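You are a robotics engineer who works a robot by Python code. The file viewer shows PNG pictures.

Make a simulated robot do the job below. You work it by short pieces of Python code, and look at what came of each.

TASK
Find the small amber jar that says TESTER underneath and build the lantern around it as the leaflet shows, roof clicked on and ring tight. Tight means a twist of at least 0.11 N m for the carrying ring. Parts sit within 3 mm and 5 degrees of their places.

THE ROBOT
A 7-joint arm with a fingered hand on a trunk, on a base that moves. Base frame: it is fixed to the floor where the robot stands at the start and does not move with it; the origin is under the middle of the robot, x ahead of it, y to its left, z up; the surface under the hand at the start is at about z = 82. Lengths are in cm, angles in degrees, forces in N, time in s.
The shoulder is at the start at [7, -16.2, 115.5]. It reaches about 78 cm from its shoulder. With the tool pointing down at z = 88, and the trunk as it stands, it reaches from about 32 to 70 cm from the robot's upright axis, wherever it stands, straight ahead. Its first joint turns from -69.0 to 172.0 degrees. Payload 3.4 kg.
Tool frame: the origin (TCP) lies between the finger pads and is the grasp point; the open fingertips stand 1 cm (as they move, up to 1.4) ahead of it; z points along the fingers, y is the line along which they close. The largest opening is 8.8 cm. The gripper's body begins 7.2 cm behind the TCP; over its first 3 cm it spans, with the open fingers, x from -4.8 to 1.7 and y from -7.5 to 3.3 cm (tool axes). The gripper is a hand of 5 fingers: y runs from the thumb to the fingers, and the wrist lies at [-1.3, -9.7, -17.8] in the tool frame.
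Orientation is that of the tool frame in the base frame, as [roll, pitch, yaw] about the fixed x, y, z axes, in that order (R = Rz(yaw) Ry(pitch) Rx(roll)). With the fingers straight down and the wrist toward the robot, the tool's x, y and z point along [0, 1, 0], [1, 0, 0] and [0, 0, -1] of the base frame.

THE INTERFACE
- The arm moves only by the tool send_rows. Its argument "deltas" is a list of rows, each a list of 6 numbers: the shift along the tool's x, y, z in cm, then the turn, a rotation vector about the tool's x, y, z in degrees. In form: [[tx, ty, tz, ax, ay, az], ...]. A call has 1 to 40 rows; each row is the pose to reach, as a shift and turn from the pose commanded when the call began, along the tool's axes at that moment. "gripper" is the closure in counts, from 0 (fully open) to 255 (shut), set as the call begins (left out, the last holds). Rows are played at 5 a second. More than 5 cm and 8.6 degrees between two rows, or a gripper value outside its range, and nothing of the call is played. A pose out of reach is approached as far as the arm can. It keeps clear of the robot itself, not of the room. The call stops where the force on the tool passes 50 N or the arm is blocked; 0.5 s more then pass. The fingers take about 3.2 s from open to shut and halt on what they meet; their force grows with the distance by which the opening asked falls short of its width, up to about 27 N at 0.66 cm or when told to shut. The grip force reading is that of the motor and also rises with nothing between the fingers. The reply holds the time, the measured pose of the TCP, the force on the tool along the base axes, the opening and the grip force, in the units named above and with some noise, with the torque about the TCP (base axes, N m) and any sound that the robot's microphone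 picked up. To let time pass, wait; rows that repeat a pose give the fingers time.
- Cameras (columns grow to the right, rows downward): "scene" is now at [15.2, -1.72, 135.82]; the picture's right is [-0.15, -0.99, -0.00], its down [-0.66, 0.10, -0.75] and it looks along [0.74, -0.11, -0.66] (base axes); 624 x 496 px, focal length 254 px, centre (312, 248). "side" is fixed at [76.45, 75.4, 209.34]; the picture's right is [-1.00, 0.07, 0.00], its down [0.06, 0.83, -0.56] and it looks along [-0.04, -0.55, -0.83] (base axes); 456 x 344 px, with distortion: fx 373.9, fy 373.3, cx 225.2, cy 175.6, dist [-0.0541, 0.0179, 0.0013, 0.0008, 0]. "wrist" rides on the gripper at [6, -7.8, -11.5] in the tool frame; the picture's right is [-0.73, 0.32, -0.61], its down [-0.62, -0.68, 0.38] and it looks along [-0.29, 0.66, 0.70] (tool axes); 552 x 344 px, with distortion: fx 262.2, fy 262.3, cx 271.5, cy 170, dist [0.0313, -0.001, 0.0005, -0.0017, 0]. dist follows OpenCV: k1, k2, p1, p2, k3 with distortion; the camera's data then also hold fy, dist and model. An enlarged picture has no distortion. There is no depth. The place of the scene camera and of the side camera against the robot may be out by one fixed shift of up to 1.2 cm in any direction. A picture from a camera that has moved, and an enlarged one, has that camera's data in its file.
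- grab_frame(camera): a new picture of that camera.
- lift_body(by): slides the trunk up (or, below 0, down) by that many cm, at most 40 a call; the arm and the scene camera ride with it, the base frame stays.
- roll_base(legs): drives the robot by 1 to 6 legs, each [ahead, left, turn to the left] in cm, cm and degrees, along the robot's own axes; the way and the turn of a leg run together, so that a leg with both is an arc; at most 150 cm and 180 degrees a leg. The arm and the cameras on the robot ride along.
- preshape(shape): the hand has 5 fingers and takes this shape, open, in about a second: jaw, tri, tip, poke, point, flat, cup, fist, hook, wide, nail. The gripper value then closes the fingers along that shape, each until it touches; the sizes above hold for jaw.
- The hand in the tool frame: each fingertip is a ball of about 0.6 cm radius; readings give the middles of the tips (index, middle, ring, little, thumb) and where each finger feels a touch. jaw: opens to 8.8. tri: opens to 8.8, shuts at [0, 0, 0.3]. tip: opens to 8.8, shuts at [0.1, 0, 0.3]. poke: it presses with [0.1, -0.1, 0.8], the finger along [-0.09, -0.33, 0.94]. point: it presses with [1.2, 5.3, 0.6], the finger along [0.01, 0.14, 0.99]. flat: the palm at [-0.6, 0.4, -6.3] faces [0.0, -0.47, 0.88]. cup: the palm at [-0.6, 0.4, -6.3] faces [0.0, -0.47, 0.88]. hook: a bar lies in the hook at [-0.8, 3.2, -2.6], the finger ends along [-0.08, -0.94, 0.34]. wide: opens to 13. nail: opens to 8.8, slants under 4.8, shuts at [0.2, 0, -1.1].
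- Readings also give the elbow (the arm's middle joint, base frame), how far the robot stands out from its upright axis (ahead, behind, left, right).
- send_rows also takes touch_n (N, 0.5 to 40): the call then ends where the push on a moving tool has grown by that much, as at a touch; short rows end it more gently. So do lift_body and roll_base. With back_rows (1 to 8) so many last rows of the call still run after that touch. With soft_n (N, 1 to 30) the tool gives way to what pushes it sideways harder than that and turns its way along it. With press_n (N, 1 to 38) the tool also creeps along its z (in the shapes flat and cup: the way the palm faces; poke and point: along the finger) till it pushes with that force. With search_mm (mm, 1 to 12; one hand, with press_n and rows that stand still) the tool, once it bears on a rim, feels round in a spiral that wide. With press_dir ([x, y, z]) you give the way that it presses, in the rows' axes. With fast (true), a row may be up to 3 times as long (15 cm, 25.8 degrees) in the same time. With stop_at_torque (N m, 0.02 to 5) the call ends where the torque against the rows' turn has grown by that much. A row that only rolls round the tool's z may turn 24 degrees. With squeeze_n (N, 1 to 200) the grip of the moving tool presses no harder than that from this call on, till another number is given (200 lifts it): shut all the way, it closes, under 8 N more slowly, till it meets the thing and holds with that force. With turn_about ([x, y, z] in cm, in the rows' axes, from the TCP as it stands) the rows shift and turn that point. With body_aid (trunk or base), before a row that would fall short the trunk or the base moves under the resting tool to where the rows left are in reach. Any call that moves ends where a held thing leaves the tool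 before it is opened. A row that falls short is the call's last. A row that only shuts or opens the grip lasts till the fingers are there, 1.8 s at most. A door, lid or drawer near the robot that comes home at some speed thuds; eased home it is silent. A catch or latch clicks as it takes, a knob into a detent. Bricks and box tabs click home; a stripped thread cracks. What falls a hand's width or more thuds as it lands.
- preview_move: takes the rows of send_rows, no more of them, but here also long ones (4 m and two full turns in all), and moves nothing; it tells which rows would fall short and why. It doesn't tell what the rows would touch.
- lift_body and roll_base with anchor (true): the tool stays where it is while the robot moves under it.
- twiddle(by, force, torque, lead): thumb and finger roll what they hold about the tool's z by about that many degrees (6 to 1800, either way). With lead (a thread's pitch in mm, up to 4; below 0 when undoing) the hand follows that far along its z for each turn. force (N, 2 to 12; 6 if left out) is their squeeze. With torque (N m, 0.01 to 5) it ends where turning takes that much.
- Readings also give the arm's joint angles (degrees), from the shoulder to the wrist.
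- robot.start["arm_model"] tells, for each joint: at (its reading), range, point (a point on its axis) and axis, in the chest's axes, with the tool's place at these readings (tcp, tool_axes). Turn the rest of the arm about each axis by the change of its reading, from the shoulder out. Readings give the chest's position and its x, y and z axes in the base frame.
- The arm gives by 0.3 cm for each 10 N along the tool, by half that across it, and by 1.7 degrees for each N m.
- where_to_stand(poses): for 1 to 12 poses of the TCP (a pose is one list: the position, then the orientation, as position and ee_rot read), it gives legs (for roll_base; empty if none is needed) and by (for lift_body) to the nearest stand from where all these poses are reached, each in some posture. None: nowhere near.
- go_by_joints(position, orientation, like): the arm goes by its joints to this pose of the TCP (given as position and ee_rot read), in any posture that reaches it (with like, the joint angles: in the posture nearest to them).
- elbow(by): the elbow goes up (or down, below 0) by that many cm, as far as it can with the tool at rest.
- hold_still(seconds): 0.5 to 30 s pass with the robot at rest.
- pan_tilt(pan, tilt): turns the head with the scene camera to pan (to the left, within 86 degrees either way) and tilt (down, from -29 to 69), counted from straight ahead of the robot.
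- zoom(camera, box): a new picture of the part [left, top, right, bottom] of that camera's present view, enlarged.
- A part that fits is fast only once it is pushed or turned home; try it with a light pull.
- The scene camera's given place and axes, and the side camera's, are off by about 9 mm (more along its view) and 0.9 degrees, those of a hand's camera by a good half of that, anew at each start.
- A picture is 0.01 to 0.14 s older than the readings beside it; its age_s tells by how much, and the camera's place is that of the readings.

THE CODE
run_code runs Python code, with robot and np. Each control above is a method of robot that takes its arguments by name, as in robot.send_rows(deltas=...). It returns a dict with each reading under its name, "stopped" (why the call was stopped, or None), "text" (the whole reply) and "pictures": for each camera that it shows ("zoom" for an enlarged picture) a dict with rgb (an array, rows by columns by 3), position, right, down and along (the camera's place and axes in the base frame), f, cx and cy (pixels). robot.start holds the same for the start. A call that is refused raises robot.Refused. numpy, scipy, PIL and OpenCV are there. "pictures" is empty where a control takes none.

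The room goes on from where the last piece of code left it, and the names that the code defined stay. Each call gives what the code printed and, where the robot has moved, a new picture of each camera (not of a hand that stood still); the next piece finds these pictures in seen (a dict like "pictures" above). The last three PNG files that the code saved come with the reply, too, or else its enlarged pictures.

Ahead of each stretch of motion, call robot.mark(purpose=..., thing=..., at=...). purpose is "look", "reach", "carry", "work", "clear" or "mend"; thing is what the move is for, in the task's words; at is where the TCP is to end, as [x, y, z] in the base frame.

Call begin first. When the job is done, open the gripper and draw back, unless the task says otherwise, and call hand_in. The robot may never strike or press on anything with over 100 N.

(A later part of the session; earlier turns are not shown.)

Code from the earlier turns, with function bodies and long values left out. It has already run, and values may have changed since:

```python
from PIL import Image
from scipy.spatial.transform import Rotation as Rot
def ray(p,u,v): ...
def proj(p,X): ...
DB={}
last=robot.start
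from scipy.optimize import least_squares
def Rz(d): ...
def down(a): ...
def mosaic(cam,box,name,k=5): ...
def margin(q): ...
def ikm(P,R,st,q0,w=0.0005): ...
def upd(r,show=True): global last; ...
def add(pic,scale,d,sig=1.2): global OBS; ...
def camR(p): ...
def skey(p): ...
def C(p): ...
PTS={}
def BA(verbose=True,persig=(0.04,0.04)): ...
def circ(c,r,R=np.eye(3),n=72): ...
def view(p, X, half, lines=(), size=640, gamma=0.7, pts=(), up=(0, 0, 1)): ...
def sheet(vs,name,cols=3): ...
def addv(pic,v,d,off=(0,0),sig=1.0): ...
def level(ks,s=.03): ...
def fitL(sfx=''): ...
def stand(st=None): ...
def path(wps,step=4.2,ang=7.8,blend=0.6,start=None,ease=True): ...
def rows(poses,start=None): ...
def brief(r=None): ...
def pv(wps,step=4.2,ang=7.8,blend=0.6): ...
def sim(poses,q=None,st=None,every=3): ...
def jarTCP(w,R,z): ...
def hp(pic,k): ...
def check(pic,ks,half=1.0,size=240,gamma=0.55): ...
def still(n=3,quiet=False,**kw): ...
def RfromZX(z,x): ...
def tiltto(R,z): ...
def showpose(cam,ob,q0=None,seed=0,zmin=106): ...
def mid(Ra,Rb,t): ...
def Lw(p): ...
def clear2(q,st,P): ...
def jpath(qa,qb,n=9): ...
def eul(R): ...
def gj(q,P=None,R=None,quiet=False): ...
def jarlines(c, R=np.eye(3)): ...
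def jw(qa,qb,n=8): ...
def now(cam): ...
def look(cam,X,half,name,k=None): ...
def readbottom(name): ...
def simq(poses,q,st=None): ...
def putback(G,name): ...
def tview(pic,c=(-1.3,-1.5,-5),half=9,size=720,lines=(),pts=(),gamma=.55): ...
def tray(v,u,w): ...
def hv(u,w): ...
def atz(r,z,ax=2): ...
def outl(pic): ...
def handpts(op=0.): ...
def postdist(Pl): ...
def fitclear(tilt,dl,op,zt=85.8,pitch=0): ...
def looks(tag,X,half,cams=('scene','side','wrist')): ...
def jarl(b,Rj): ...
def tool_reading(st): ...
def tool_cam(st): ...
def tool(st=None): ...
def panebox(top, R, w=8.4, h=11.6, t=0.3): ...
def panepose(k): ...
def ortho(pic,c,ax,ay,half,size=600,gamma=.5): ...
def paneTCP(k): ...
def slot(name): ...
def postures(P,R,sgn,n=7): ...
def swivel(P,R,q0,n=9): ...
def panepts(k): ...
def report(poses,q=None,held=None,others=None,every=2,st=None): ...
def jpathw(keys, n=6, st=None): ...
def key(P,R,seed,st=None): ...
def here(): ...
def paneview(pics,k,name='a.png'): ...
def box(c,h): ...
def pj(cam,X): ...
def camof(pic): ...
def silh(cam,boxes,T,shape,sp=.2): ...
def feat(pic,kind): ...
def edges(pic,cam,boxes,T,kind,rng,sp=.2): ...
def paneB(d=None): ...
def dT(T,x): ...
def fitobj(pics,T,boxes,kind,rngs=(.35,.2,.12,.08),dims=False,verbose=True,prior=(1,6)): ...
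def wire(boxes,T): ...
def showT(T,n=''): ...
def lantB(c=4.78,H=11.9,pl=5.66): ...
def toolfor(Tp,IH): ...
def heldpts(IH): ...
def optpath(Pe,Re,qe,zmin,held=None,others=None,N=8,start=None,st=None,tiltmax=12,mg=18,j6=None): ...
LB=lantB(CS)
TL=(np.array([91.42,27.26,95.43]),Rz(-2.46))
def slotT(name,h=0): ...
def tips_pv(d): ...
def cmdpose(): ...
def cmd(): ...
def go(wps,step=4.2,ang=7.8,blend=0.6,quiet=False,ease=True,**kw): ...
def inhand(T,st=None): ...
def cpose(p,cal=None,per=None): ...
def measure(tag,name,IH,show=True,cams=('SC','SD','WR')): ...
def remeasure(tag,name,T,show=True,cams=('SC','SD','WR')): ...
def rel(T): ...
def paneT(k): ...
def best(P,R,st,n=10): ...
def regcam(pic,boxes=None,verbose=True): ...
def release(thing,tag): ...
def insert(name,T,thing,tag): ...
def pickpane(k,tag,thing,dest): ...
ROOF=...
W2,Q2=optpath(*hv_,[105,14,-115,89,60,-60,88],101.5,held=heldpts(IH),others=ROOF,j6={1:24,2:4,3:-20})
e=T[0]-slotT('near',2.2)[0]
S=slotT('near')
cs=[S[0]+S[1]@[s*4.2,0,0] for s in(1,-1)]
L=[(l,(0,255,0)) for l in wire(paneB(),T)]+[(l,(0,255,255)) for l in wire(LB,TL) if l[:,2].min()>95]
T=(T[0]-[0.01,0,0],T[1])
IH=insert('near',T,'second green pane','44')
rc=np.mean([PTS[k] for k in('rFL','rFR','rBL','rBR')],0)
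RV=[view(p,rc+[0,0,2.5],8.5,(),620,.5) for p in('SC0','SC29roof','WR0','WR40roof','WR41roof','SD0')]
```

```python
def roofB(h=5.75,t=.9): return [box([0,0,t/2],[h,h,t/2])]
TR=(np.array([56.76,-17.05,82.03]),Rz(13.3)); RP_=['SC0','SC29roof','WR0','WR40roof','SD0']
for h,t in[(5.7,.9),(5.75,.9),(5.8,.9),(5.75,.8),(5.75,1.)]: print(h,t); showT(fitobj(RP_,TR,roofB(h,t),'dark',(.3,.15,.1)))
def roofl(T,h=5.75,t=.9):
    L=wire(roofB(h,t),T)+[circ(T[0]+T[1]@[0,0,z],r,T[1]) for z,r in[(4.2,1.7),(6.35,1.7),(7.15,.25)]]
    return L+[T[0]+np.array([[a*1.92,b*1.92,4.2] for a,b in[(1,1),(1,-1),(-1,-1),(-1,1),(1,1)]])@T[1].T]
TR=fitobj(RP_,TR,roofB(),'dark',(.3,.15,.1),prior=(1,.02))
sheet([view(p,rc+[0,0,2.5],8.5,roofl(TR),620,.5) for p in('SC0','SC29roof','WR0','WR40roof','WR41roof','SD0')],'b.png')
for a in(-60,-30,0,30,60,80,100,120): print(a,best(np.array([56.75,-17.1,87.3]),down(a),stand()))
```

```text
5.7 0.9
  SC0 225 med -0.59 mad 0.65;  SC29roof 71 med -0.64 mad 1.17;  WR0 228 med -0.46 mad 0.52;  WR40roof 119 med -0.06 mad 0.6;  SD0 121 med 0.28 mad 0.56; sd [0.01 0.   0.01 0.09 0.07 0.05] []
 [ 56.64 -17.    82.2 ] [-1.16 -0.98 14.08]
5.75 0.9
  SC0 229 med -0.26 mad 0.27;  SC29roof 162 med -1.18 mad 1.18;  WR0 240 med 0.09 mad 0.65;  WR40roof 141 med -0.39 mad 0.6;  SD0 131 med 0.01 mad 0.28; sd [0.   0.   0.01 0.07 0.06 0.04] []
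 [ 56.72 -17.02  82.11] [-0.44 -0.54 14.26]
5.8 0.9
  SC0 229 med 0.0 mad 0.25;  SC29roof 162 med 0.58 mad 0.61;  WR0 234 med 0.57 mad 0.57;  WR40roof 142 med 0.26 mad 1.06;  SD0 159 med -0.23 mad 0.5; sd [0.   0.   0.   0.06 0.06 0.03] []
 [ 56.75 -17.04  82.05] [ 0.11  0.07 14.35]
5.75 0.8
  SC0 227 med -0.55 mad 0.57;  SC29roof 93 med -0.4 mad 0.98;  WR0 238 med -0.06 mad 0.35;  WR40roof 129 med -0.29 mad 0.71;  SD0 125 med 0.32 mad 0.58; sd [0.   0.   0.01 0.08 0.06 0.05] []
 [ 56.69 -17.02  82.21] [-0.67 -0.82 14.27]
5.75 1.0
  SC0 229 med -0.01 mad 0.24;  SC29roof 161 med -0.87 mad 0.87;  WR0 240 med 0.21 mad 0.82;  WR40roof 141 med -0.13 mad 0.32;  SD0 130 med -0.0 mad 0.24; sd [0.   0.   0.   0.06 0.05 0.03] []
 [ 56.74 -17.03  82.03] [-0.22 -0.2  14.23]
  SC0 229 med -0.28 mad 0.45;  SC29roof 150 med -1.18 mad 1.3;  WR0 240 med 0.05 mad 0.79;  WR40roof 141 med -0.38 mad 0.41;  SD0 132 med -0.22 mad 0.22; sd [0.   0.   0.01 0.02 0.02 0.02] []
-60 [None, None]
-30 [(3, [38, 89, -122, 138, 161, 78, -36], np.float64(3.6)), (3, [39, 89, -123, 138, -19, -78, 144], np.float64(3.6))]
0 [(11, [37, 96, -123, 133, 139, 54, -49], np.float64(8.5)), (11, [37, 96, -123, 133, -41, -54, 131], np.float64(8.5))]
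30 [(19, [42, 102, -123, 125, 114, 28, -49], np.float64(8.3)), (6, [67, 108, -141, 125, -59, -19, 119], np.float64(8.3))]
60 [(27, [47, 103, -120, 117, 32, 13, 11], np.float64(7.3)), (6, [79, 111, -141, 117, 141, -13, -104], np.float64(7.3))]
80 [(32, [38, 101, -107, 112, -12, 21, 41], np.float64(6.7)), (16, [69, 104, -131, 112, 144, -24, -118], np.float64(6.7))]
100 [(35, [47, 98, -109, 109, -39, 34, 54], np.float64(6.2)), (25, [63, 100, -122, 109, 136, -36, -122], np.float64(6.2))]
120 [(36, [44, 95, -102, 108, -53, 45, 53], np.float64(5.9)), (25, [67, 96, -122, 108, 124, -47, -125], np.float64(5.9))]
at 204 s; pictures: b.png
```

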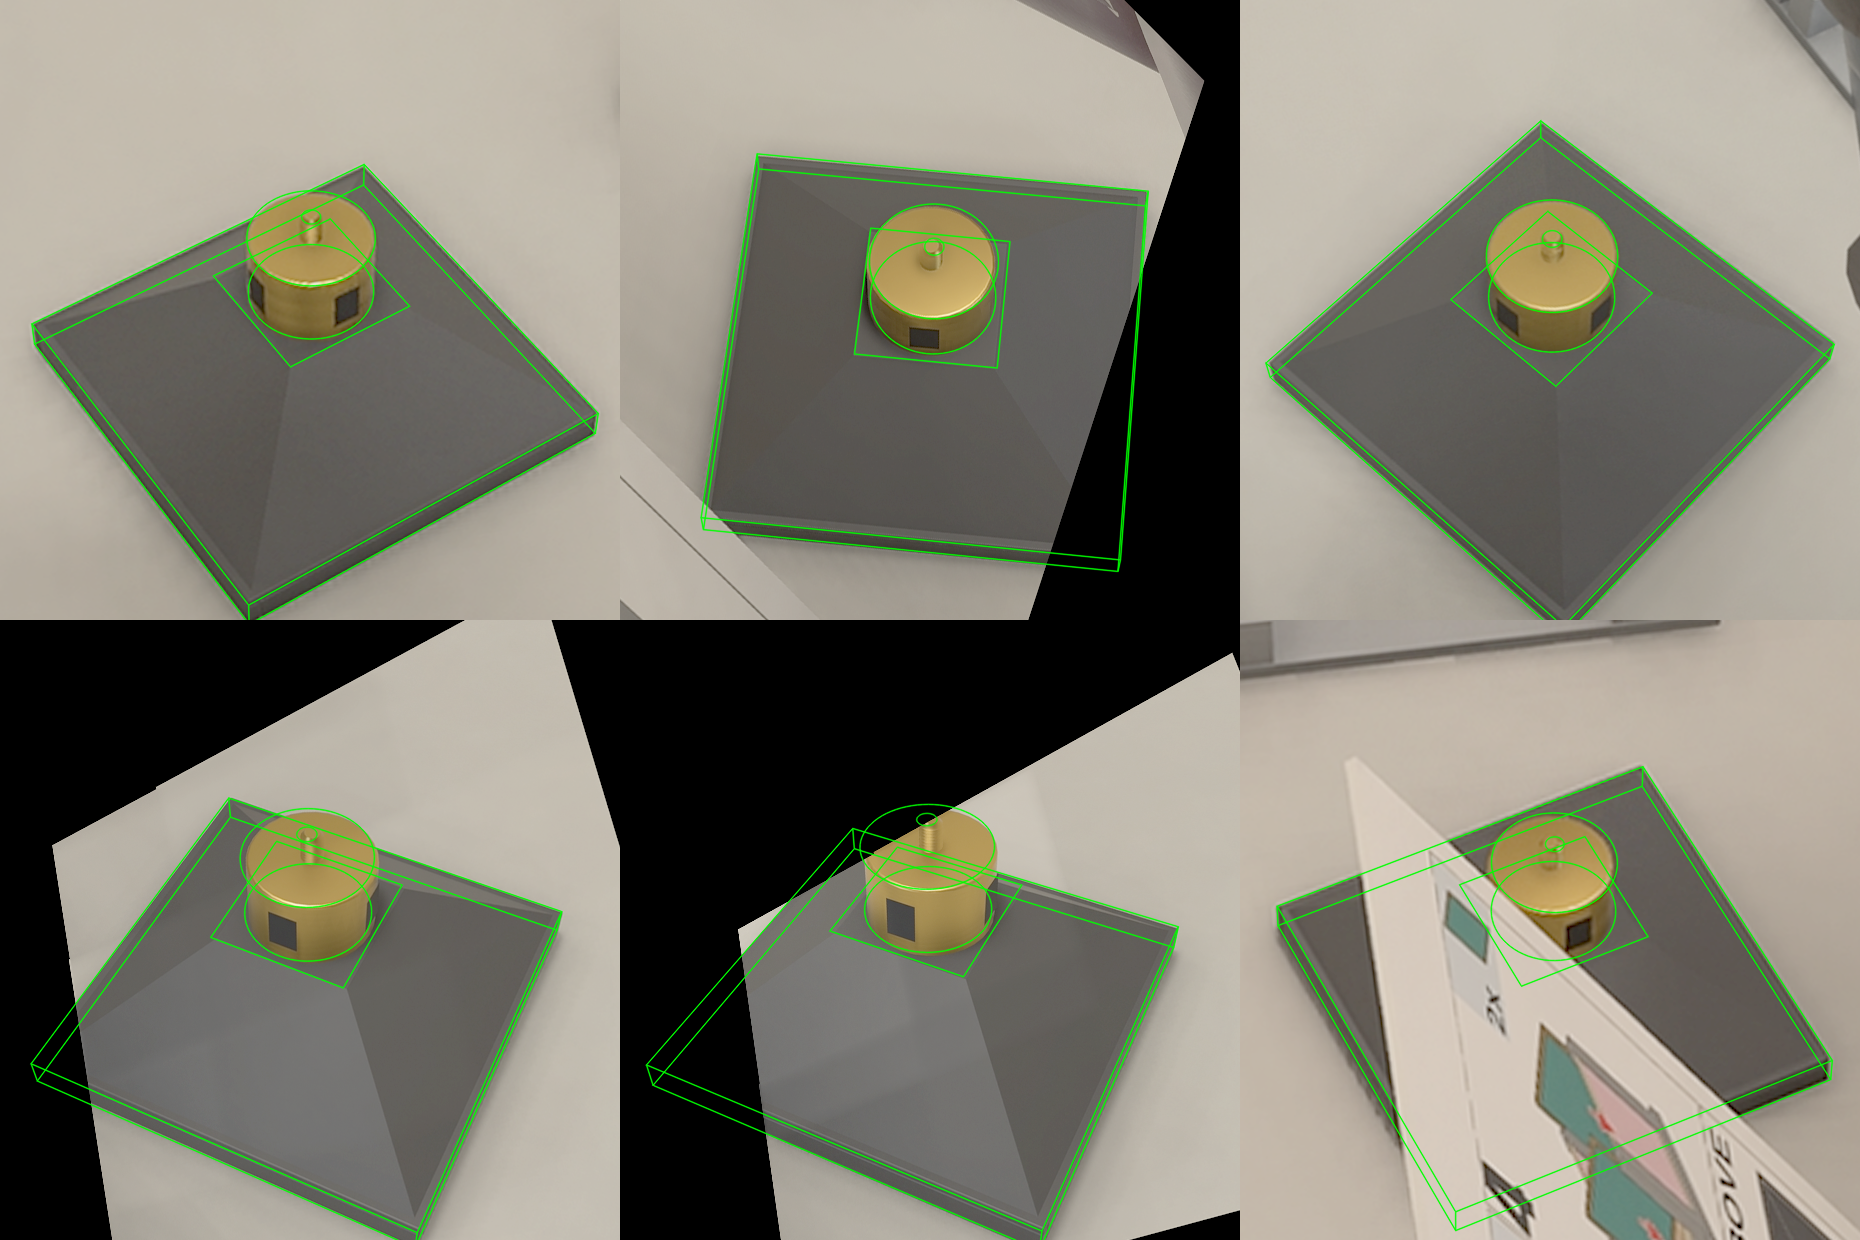

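```python
RBX=roofB(5.78,.95); TR=(np.array([56.745,-17.04,82.04]),Rz(14.3))
RG=down(104.3); g=TR[0]+[0,0,5.3]-RG@[-.2,0,0]
W,Q=optpath(g+[0,0,6],RG,[68,105,-120,114,136,-40,-118],97,others=ROOF,j6={4:-32,5:-30,6:-30})
qe=report(path(W+[(g,RG)]),others=ROOF); pv(W+[(g,RG)]);
```

```text
cost 70.9 end [  86.  113. -125.  117.  117.  -57. -105.] err 0.01 maxtilt 11.0
 0 [87.2 26.6 99.9] [  90   21 -111   91   45  -62   91] e0.0 m19 leaf 7.9 lant 0.3 oth 34.9
 2 [ 88.5  18.5 101. ] [  95   35 -115   96   56  -48   66] e0.0 m32 leaf 10.4 lant 3.1 oth 34.6
 4 [ 88.4  10.2 100.4] [  98   49 -120   99   68  -35   36] e0.0 m26 leaf 10.9 lant 9.4 oth 32.7
 6 [87.   2.1 99.3] [  98   63 -122  101   83  -28    2] e0.0 m24 leaf 9.5 lant 16.8 oth 28.1
 8 [83.8 -5.3 98.3] [  96   77 -121  104   98  -28  -33] e0.0 m25 leaf 7.1 lant 23.3 oth 24.1
10 [ 77.3 -10.2  97.1] [  95   90 -121  110  107  -33  -59] e0.0 m25 leaf 8.3 lant 28.5 oth 17.9
12 [ 70.2 -14.5  96.7] [  95  102 -121  113  113  -47  -79] e0.0 m26 leaf 7.8 lant 34.5 oth 10.8
14 [ 62.4 -16.2  94.9] [  92  110 -123  116  116  -55  -94] e0.0 m23 leaf 5.4 lant 39.4 oth 3.7
16 [ 56.8 -17.1  90.9] [  85  109 -130  114  119  -51 -109] e0.0 m17 leaf 5.6 lant 43.1 oth -2.5
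18 [ 56.6 -17.1  87.3] [  73  100 -130  109  129  -40 -120] e0.0 m16 leaf 6.0 lant 43.3 oth -3.4
19 rows: every row is in reach
fingertips at the last pose, as now bent (base frame): [[55.6, -15.4, 87.3], [57.0, -15.1, 87.3], [58.3, -14.7, 87.6], [59.5, -14.1, 88.6], [57.1, -19.3, 87.4]]
at 204 s; pictures: scene, wrist, side
```

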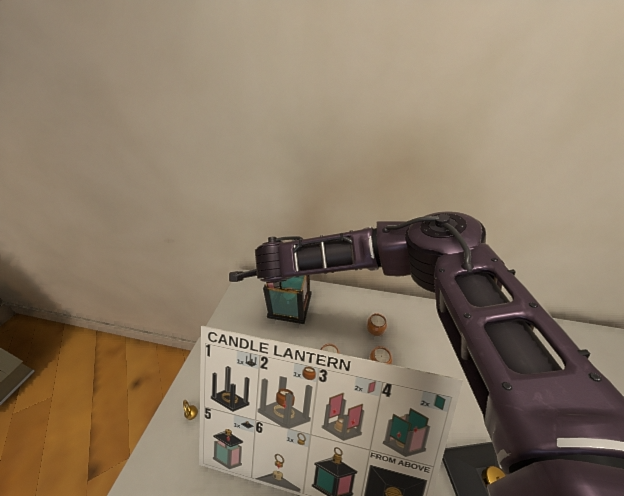

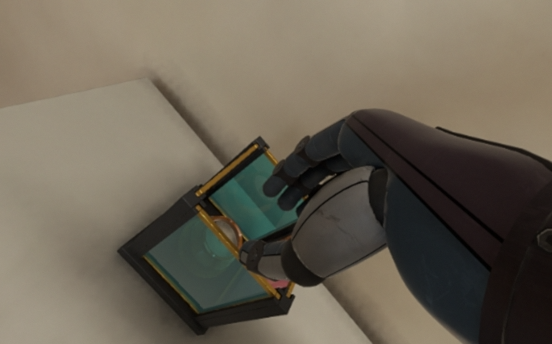

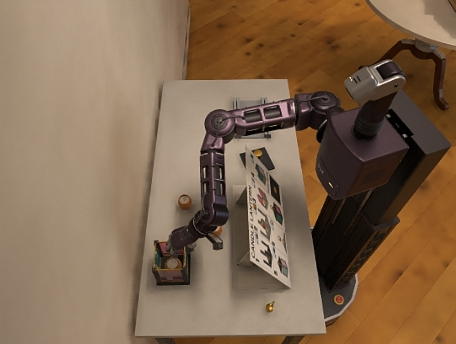

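```python
robot.mark(purpose='reach',thing='roof',at=g.tolist())
go(W,gripper=100)
mosaic('wrist',[40,120,330,344],'WR45',3)
T=fitobj(['WR45'],TR,RBX,'dark',(.3,.15,.1),prior=(.3,.05)); showT(T)
sheet([view('WR45',rc+[0,0,2.5],8.5,roofl(TR),800,.5)],'a.png')
```

```text
t: 208.7
position: [56.54, -17.14, 93.31]
ee_rot: [179.6, -0.1, -165.7]
ft_force: [0.4, 0.1, 0.1]
ft_torque: [0.01, -0.05, 0.03]
opening: 5.22
finger_force: 0.1
fingertips: [[0.54, 3.34, 0.27], [-0.86, 3.16, 0.21], [-2.3, 3.32, 0.02], [-3.44, 2.95, -0.97], [0.02, -3.4, 0.21]]
joint angles: [90.5, 114.5, -127.1, 117.5, 114.5, -59.2, -103.1]
elbow: [39.16, -32.93, 125.86]
joints allow a turn about the tool's z of: [60.0, -70.0]
robot x, y, heading: [30.51, 11.63, 15.9]
chest position: [30.46, 11.63, 127.49]
stopped: None | leaflet clearance [23.7 16.2  7.6 20.8 14.3]
  WR45 155 med -0.07 mad 0.1; sd [0.   0.01 0.01 0.05 0.05 0.03] []
 [ 56.64 -17.    82.02] [-0.04  0.04 14.22]
at 209 s; pictures: scene, wrist, side, a.png
```

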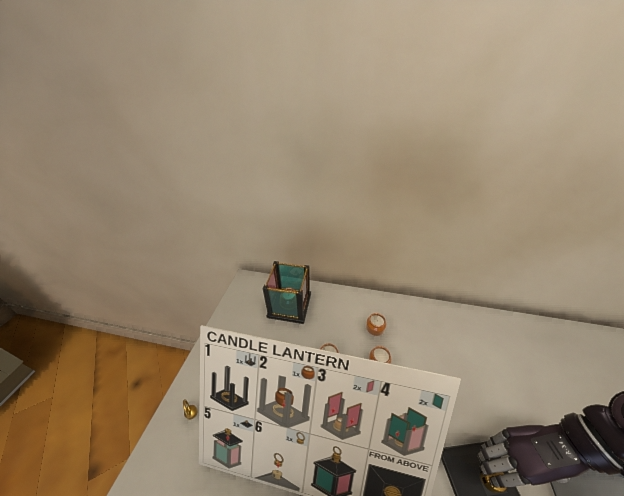

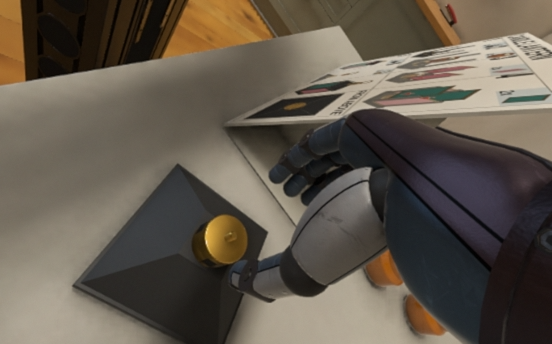

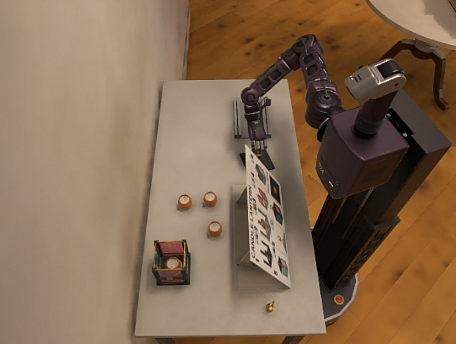

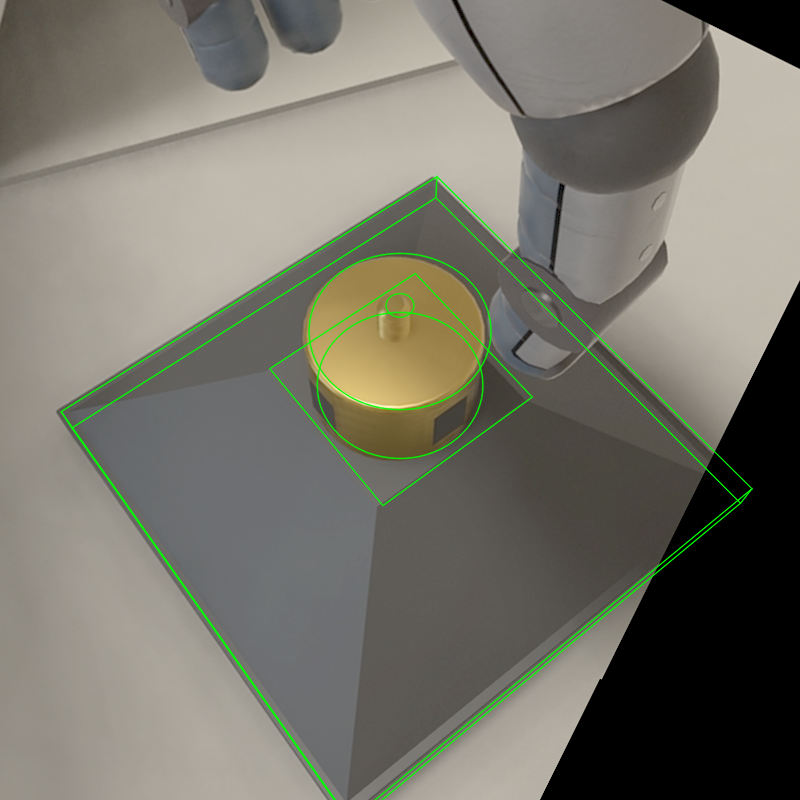

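```python
TR=(np.array([56.69,-17.02,82.03]),Rz(14.25)); g=TR[0]+[0,0,5.32]-RG@[-.2,0,0]
go([(g,RG)],step=2.5,quiet=True); print(last['position'],last['ft_force'],last['stopped'])
still(1,gripper=255,squeeze_n=200)
IHR=rel(TR)
def roofT(h): return TL[0]+[0,0,h],TL[1]
robot.mark(purpose='carry',thing='roof',at=toolfor(roofT(-.6),IHR)[0].tolist())
go([(g+[0.3,-0.5,3],RG)],step=1.5)
mosaic('wrist',[100,100,380,344],'WR46',3); P,R=cmd(); T=(P+R@IHR[0],R@IHR[1]); looks('46',T[0],9,('scene','side'))
T=fitobj(['WR46','SD46'],T,RBX,'dark',(.5,.3,.15,.1)); showT(T); showT(rel(T)); showT(IHR)
sheet([view(p,T[0]+[0,0,2.5],8.5,roofl(T),620,.5) for p in('WR46','SD46','SC46')],'a.png')
```

```text
[56.61, -17.04, 87.34] [0.0, -0.7, 0.4] None
t: 212.1
position: [56.71, -17.09, 87.35]
ee_rot: [179.6, -0.1, -165.8]
ft_force: [0.0, -0.4, -0.7]
mean force: [-0.12, 0.09, 0.12]
ft_torque: [0.03, 0.02, 0.0]
opening: 2.44
finger_force: 19.1
fingertips: [[0.54, 1.99, 0.31], [-0.93, 1.96, 0.34], [-2.31, 1.35, 0.0], [-3.63, 1.54, -1.13], [0.01, -1.91, 0.15]]
touch: [[0.43, 1.64, 0.34], [-0.78, 1.6, 0.36], -, -, [-0.03, -1.56, 0.16]]
joint angles: [85.4, 102.5, -138.9, 109.5, 124.4, -42.8, -115.4]
elbow: [45.4, -32.66, 125.79]
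joints allow a turn about the tool's z of: [130.0, -130.0]
robot x, y, heading: [30.51, 11.63, 15.9]
chest position: [30.48, 11.62, 127.49]
stopped: None | leaflet clearance [22.9 15.7  7.6 19.9 14.2]
t: 213.3
position: [56.8, -17.51, 90.36]
ee_rot: [179.6, -0.1, -165.8]
ft_force: [-0.1, 0.3, -2.2]
ft_torque: [0.0, 0.05, -0.02]
opening: 2.32
finger_force: 27.0
fingertips: [[0.54, 1.99, 0.31], [-0.91, 1.9, 0.44], [-2.31, 1.35, 0.0], [-3.63, 1.54, -1.13], [0.01, -1.91, 0.15]]
touch: [[0.31, 1.72, 0.24], [-0.77, 1.75, 0.38], -, -, [-0.06, -1.56, 0.19]]
joint angles: [76.1, 106.2, -125.2, 112.8, 123.6, -47.2, -112.8]
elbow: [43.66, -32.78, 127.64]
joints allow a turn about the tool's z of: [130.0, -100.0]
robot x, y, heading: [30.51, 11.63, 15.9]
chest position: [30.48, 11.61, 127.53]
stopped: None | leaflet clearance [23.4 16.3  7.9 20.7 14.6]
  WR46 122 med -0.17 mad 0.19;  SD46 97 med 0.96 mad 1.21; sd [0.   0.01 0.01 0.23 0.16 0.05] []
 [ 56.9  -17.29  85.07] [-0.48 -0.4  14.03]
 [-0.17  0.24  5.28] [ 179.52    0.4  -179.73]
 [-0.17 -0.01  5.34] [-180.      0.01 -179.94]
at 213 s; pictures: scene, wrist, side, a.png
```

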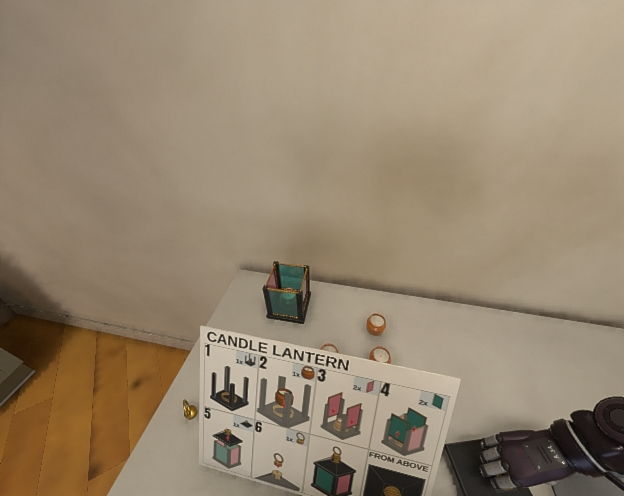

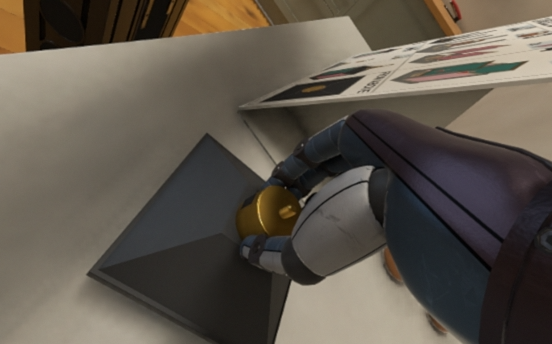

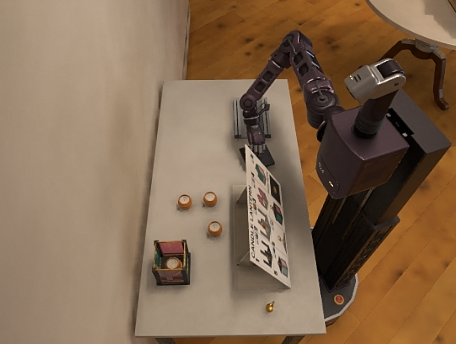

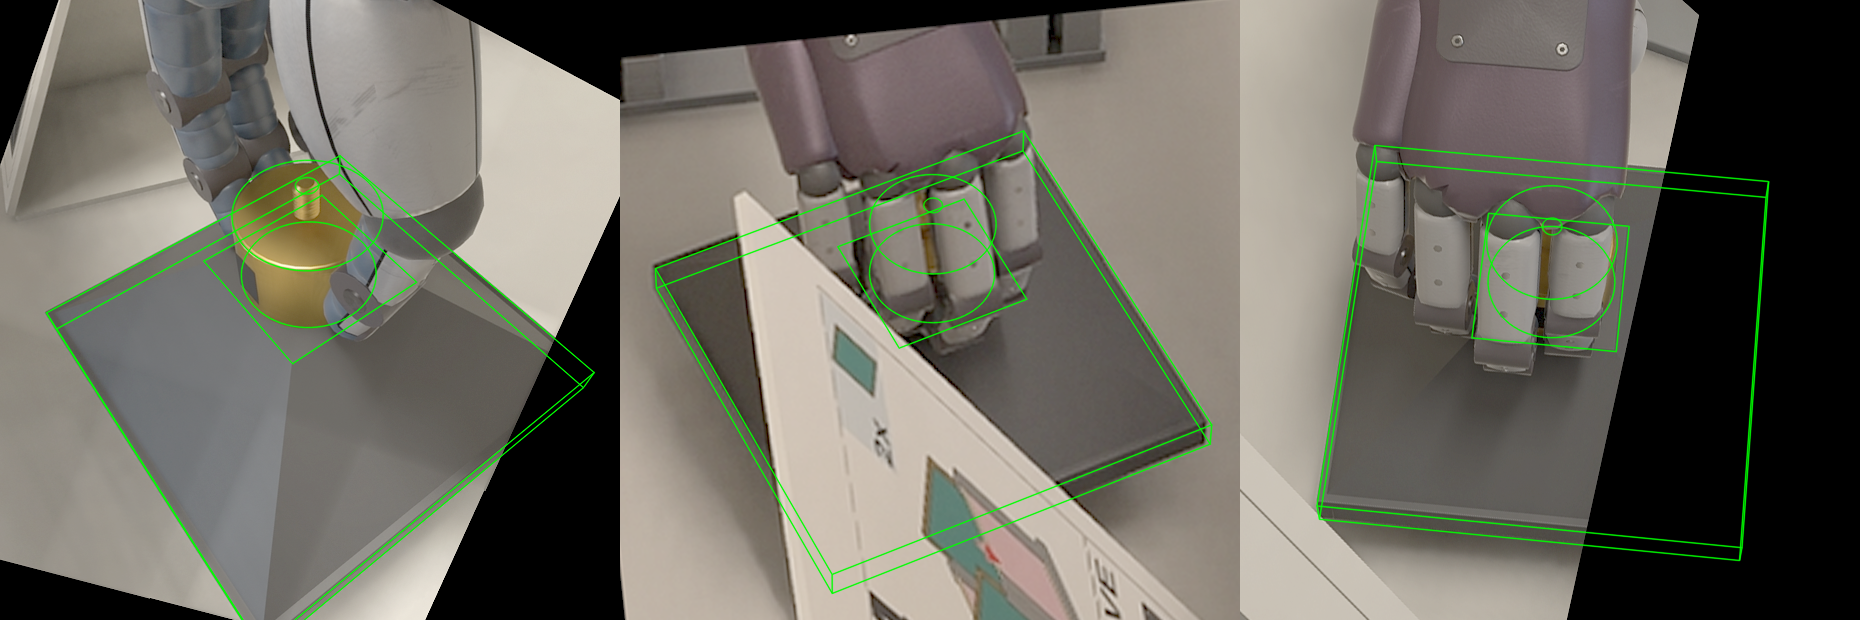

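```python
IHR=inhand(T)
HR=np.array([IHR[0]+IHR[1]@[a*5.8,b*5.8,0] for a in(-1,0,1) for b in(-1,0,1)])
hv_=toolfor(roofT(2.5),IHR); P0,R0=cmd()
W2=[(np.array([63,-19,94.]),mid(R0,hv_[1],.15)),(np.array([76,-16.5,99.]),mid(R0,hv_[1],.4)),(np.array([85,-3,103.]),mid(R0,hv_[1],.7)),(np.array([90,14,104.]),mid(R0,hv_[1],.95)),hv_]
report(path(W2+[toolfor(roofT(-1),IHR)],blend=1.),held=HR); pv(W2+[toolfor(roofT(-1),IHR)]);
```

```text
0 [ 58.6 -17.9  91.4] [  77  105 -122  110  125  -50 -112] e0.0 m24 leaf 6.7 lant 42.8 | held leaf 8.5 lant 40.7 jars 16.9
 2 [ 65.9 -18.2  95. ] [  81  100 -113  102  128  -60 -104] e0.0 m21 leaf 8.6 lant 39.5 | held leaf 9.9 lant 37.4 jars 12.6
 4 [ 73.3 -16.6  98. ] [  84   90 -108   92  130  -65  -98] e0.0 m15 leaf 10.7 lant 35.5 | held leaf 12.1 lant 33.5 jars 10.9
 6 [ 79.  -11.8 100.3] [  89   80 -108   87  131  -65  -89] e0.0 m16 leaf 12.6 lant 30.1 | held leaf 14.3 lant 28.1 jars 9.9
 8 [ 83.4  -5.1 102.2] [  93   69 -110   84  132  -61  -79] e0.0 m20 leaf 14.8 lant 23.9 | held leaf 16.9 lant 21.4 jars 10.3
10 [ 86.5   2.4 103.3] [  94   58 -110   80  132  -56  -70] e0.0 m24 leaf 15.6 lant 17.2 | held leaf 18.9 lant 14.2 jars 11.4
12 [ 88.9  10.4 103.7] [  94   45 -110   74  132  -52  -63] e0.0 m28 leaf 14.5 lant 10.2 | held leaf 20.3 lant 6.7 jars 12.0
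14 [ 90.4  18.5 103.7] [  92   32 -109   64  133  -50  -58] e0.0 m30 leaf 13.4 lant 4.6 | held leaf 21.2 lant 3.5 jars 13.4
16 [ 91.1  25.4 101.9] [  88   19 -108   50  134  -50  -58] e0.0 m30 leaf 12.0 lant 2.5 | held leaf 22.4 lant 1.3 jars 13.7
18 [91.2 27.1 99.8] [  85   14 -107   43  134  -50  -60] e0.0 m23 leaf 10.6 lant 1.5 | held leaf 23.5 lant 1.0 jars 13.3
19 rows: every row is in reach
fingertips at the last pose, as now bent (base frame): [[90.7, 29.2, 99.3], [92.1, 29.1, 99.2], [93.5, 28.5, 99.6], [94.8, 28.5, 100.7], [91.1, 25.2, 99.4]]
at 213 s; pictures: scene, wrist, side
```

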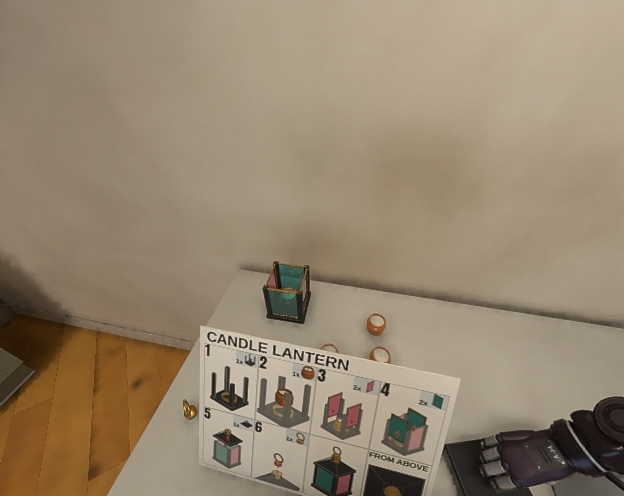

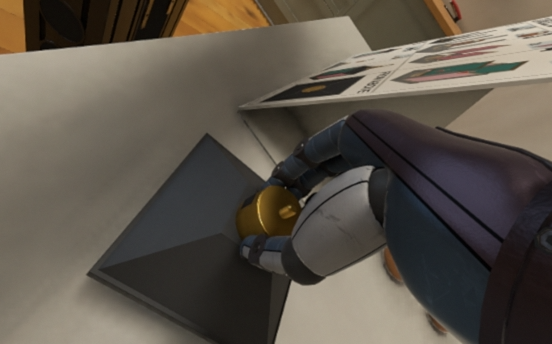

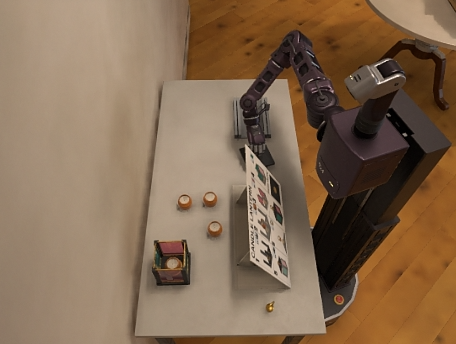

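```python
go(W2,step=3.8,blend=1.)
LBP=LB+[box([0,0,-12.4],[5.66,5.66,.5])]
def measroof(tag,IH,reg=True):
    P,R=cmd(); T=(P+R@IH[0],R@IH[1])
    looks(tag,TL[0]-[0,0,2],12,('scene','side')); mosaic('wrist',[60,100,380,344],'WR'+tag,3)
    pics=[c+tag for c in('SC','SD','WR')]
    if reg:
        for p in pics[:2]: regcam(p)
    T=fitobj(pics[:2],T,RBX,'dark',(.4,.2,.12,.08)); print('offset',(TL[1].T@(T[0]-TL[0])).round(3).tolist(),'rot',np.degrees(Rot.from_matrix(TL[1].T@T[1]).as_rotvec()))
    T2=fitobj(pics[2:],T,RBX,'dark',(.3,.15,.08),prior=(.1,1)); print('wrist ',(TL[1].T@(T2[0]-TL[0])).round(3).tolist(),'rot',np.degrees(Rot.from_matrix(TL[1].T@T2[1]).as_rotvec()))
    sheet([view(p,TL[0]-[0,0,2],11,roofl(T,5.78,.95)+[(l,(0,255,255)) for l in wire(LB[::5],TL)],900,.5) for p in pics[:2]],'a.png')
    return T
T=measroof('47',IHR)
```

```text
t: 218.0
position: [91.44, 27.08, 103.15]
ee_rot: [179.0, -0.5, 178.0]
ft_force: [0.6, 0.1, -1.4]
ft_torque: [-0.02, 0.01, 0.0]
opening: 2.3
finger_force: 27.4
fingertips: [[0.36, 2.04, 0.26], [-1.04, 1.83, 0.31], [-2.31, 1.35, 0.0], [-3.63, 1.54, -1.13], [0.01, -1.91, 0.15]]
touch: [[0.32, 1.77, 0.35], [-0.84, 1.59, 0.27], -, -, [-0.01, -1.59, 0.21]]
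joint angles: [87.2, 17.1, -101.6, 48.3, 127.2, -53.0, -54.1]
elbow: [72.69, 0.27, 125.74]
joints allow a turn about the tool's z of: [30.0, -10.0]
robot x, y, heading: [30.51, 11.63, 15.9]
chest position: [30.71, 11.55, 127.77]
stopped: None | leaflet clearance [12.  14.3 22.3 17.8 23.6]
 reg SC47 175 [-0.04  0.01  0.06  0.01 -0.   -0.01] mad 0.15
 reg SD47 119 [ 0.02 -0.03 -0.02 -0.03  0.01 -0.01] mad 0.14
  SC47 120 med 0.03 mad 0.21;  SD47 107 med 0.02 mad 0.19; sd [0.01 0.01 0.01 0.14 0.14 0.08] []
offset [0.053, 0.039, 2.682] rot [-0.67  0.52 -0.13]
  WR47 132 med -0.01 mad 0.48; sd [0.01 0.01 0.02 0.21 0.24 0.05] []
wrist  [0.136, 0.061, 2.523] rot [ 0.13 -0.86 -1.17]
at 218 s; pictures: scene, wrist, side, a.png
```

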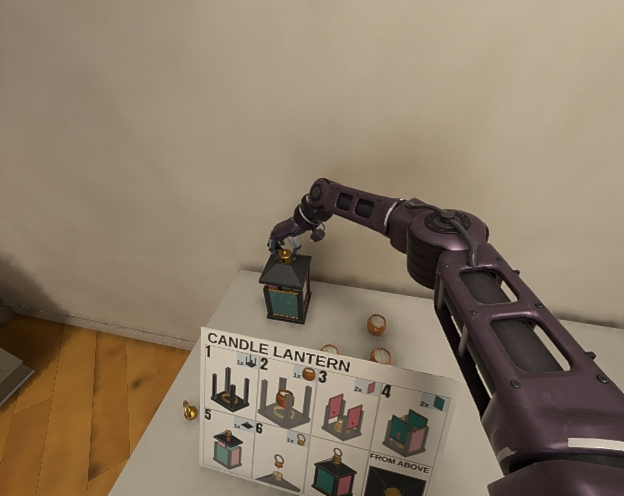

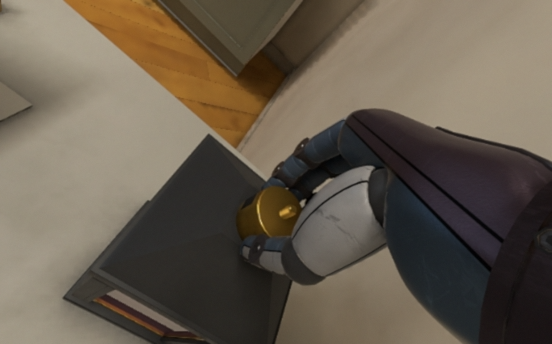

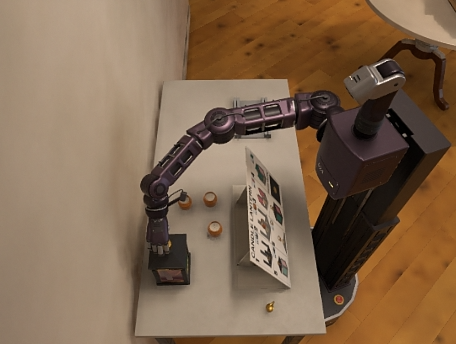

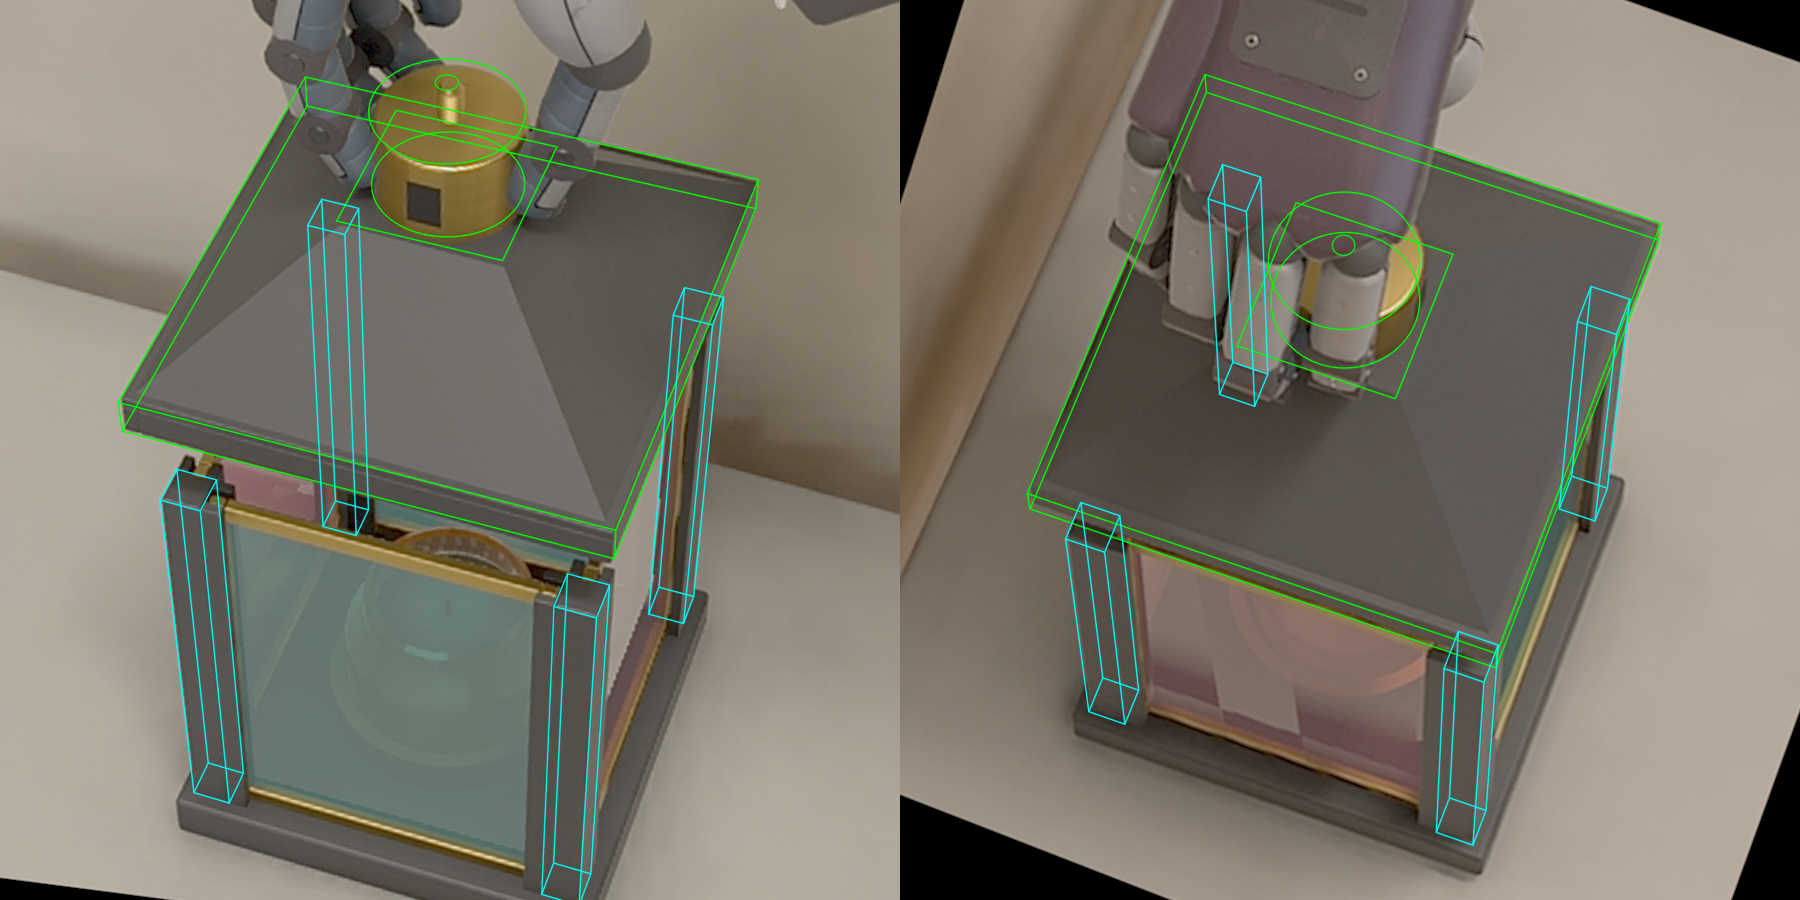

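```python
for p in('SC40','SD40'): regcam(p)
for hh,zc,th in[(5.66,-12.4,.5),(5.66,-12.5,.5),(5.7,-12.5,.5),(5.7,-12.4,.5),(5.7,-12.45,.45)]:
    out=[]
    for p in('SC40','SD40'):
        cam=camof(p); X,N,U=edges(p,cam,LB+[box([0,0,zc],[hh,hh,th])],TL,'dark',4); m=X[:,2]<-11.88
        r=((pj(cam,TL[0]+X[m]@TL[1].T)[0]-U[m])*N[m]).sum(1); out.append((m.sum(),np.median(r).round(2),np.median(np.abs(r)).round(2),np.sqrt((r**2).mean()).round(2)))
    print(hh,zc,th,[[float(x) for x in o] for o in out])
VR=[view(p,T[0]+[0,0,3],8.5,(),900,.45) for p in('SC47','WR47')]; sheet(VR,'a.png')
```

```text
reg SC40 279 [-0.05  0.01  0.06 -0.   -0.   -0.01] mad 0.16
 reg SD40 333 [ 0.02  0.01 -0.02 -0.    0.02 -0.01] mad 0.13
5.66 -12.4 0.5 [[79.0, -1.5, 1.5, 1.39], [147.0, -1.0, 1.0, 1.66]]
5.66 -12.5 0.5 [[135.0, -1.25, 1.5, 2.49], [147.0, -0.75, 0.75, 1.35]]
5.7 -12.5 0.5 [[134.0, -0.5, 1.0, 1.96], [149.0, -0.25, 0.5, 0.92]]
5.7 -12.4 0.5 [[81.0, -0.75, 0.75, 1.15], [153.0, -0.25, 1.0, 1.38]]
5.7 -12.45 0.45 [[80.0, -0.75, 0.75, 1.02], [153.0, -0.25, 0.5, 1.28]]
at 218 s; pictures: a.png
```

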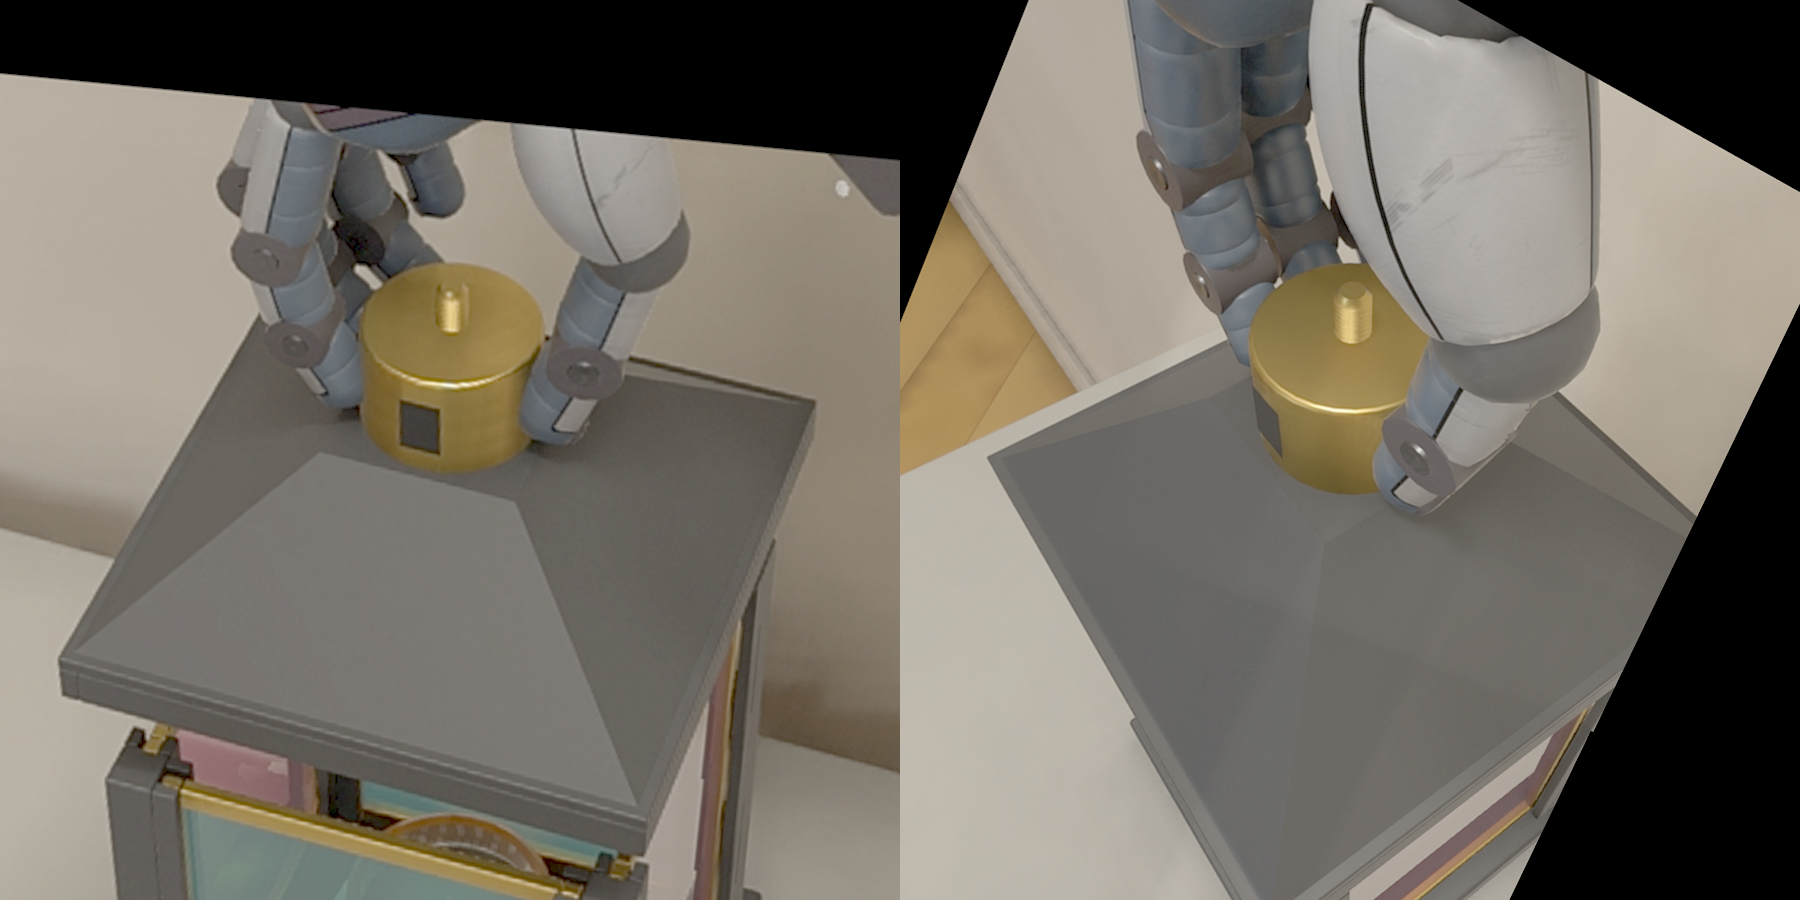

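```python
def topix(v,u,w):
    o,r=ray(v,u,w); return proj(v['src'],o+r*50)[0]
MP_=[('SC47',topix(VR[0],*uv),X) for uv,X in[((61,656),(-5.76,5.76,.94)),((647,824),(-5.76,-5.76,.94)),((816,401),(5.76,-5.76,.94)),((318,453),(-1.9,1.9,4.2)),((516,503),(-1.9,-1.9,4.2)),((452,289),(0,0,7.13))]]
MP_+=[('WR47',topix(VR[1],uv[0]-900,uv[1]),X) for uv,X in[((988,458),(-5.76,5.76,.94)),((1326,542),(-1.9,-1.9,4.2)),((1353,291),(0,0,7.13))]]
DB['SD47']['fix']=DB['SD40']['fix']
LBP=LB+[box([0,0,-12.5],[5.72,5.72,.52])]
regcam('SC47',LBP)
pics=['SC47','SD47','WR47']
for it in range(3):
    E={p:(camof(p),)+edges(p,camof(p),RBX,T,'dark',4) for p in pics}
    def f(x):
        t,R=dT(T,x); o=[]
        for p,(cam,X,N,U) in E.items(): o.append(.5*((pj(cam,t+X@R.T+(x[6:9] if p[0]=='W' else 0))[0]-U)*N).sum(1))
        for p,uv,X in MP_: o.append((pj(E[p][0],(t+R@np.array(X)+(x[6:9] if p[0]=='W' else 0))[None])[0][0]-uv)*1.5)
        return np.concatenate(o+[x[6:9]/.15])
    s=least_squares(f,np.zeros(9),loss='soft_l1'); T=dT(T,s.x)
    print('offset',(TL[1].T@(T[0]-TL[0])).round(3).tolist(),'rot',np.degrees(Rot.from_matrix(TL[1].T@T[1]).as_rotvec()),s.x[6:],s.fun[-21:-3].round(1))
sheet([view(p,TL[0]+[0,0,3],9,roofl(T,5.78,.95),620,.5) for p in pics],'a.png')
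```

```text
reg SC47 216 [-0.05  0.03  0.06 -0.01 -0.06 -0.01] mad 0.31
offset [0.109, 0.06, 2.65] rot [-0.22 -0.14 -0.57] [-0.04 -0.01 -0.06] [-4.2  5.4 -1.3 -0.1  0.9  0.8 -0.8 -2.  -2.9 -2.6 -2.5  0.5 -2.  -6.9  1.3 -8.4 -2.3 -5.3]
offset [0.121, 0.054, 2.659] rot [-0.07 -0.31 -0.87] [ 0.01  0.   -0.12] [-4.5  4.1 -2.2  0.9  2.   1.2 -0.5 -2.4 -2.7 -2.2 -1.8  0.6  1.4 -3.3  1.2 -5.8 -3.3 -1.3]
offset [0.12, 0.054, 2.658] rot [-0.06 -0.3  -0.85] [ 0.02  0.   -0.12] [-4.5  4.2 -2.2  0.9  1.9  1.2 -0.5 -2.4 -2.7 -2.2 -1.7  0.6  1.6 -3.1  1.5 -5.5 -3.  -1. ]
at 218 s; pictures: a.png
```

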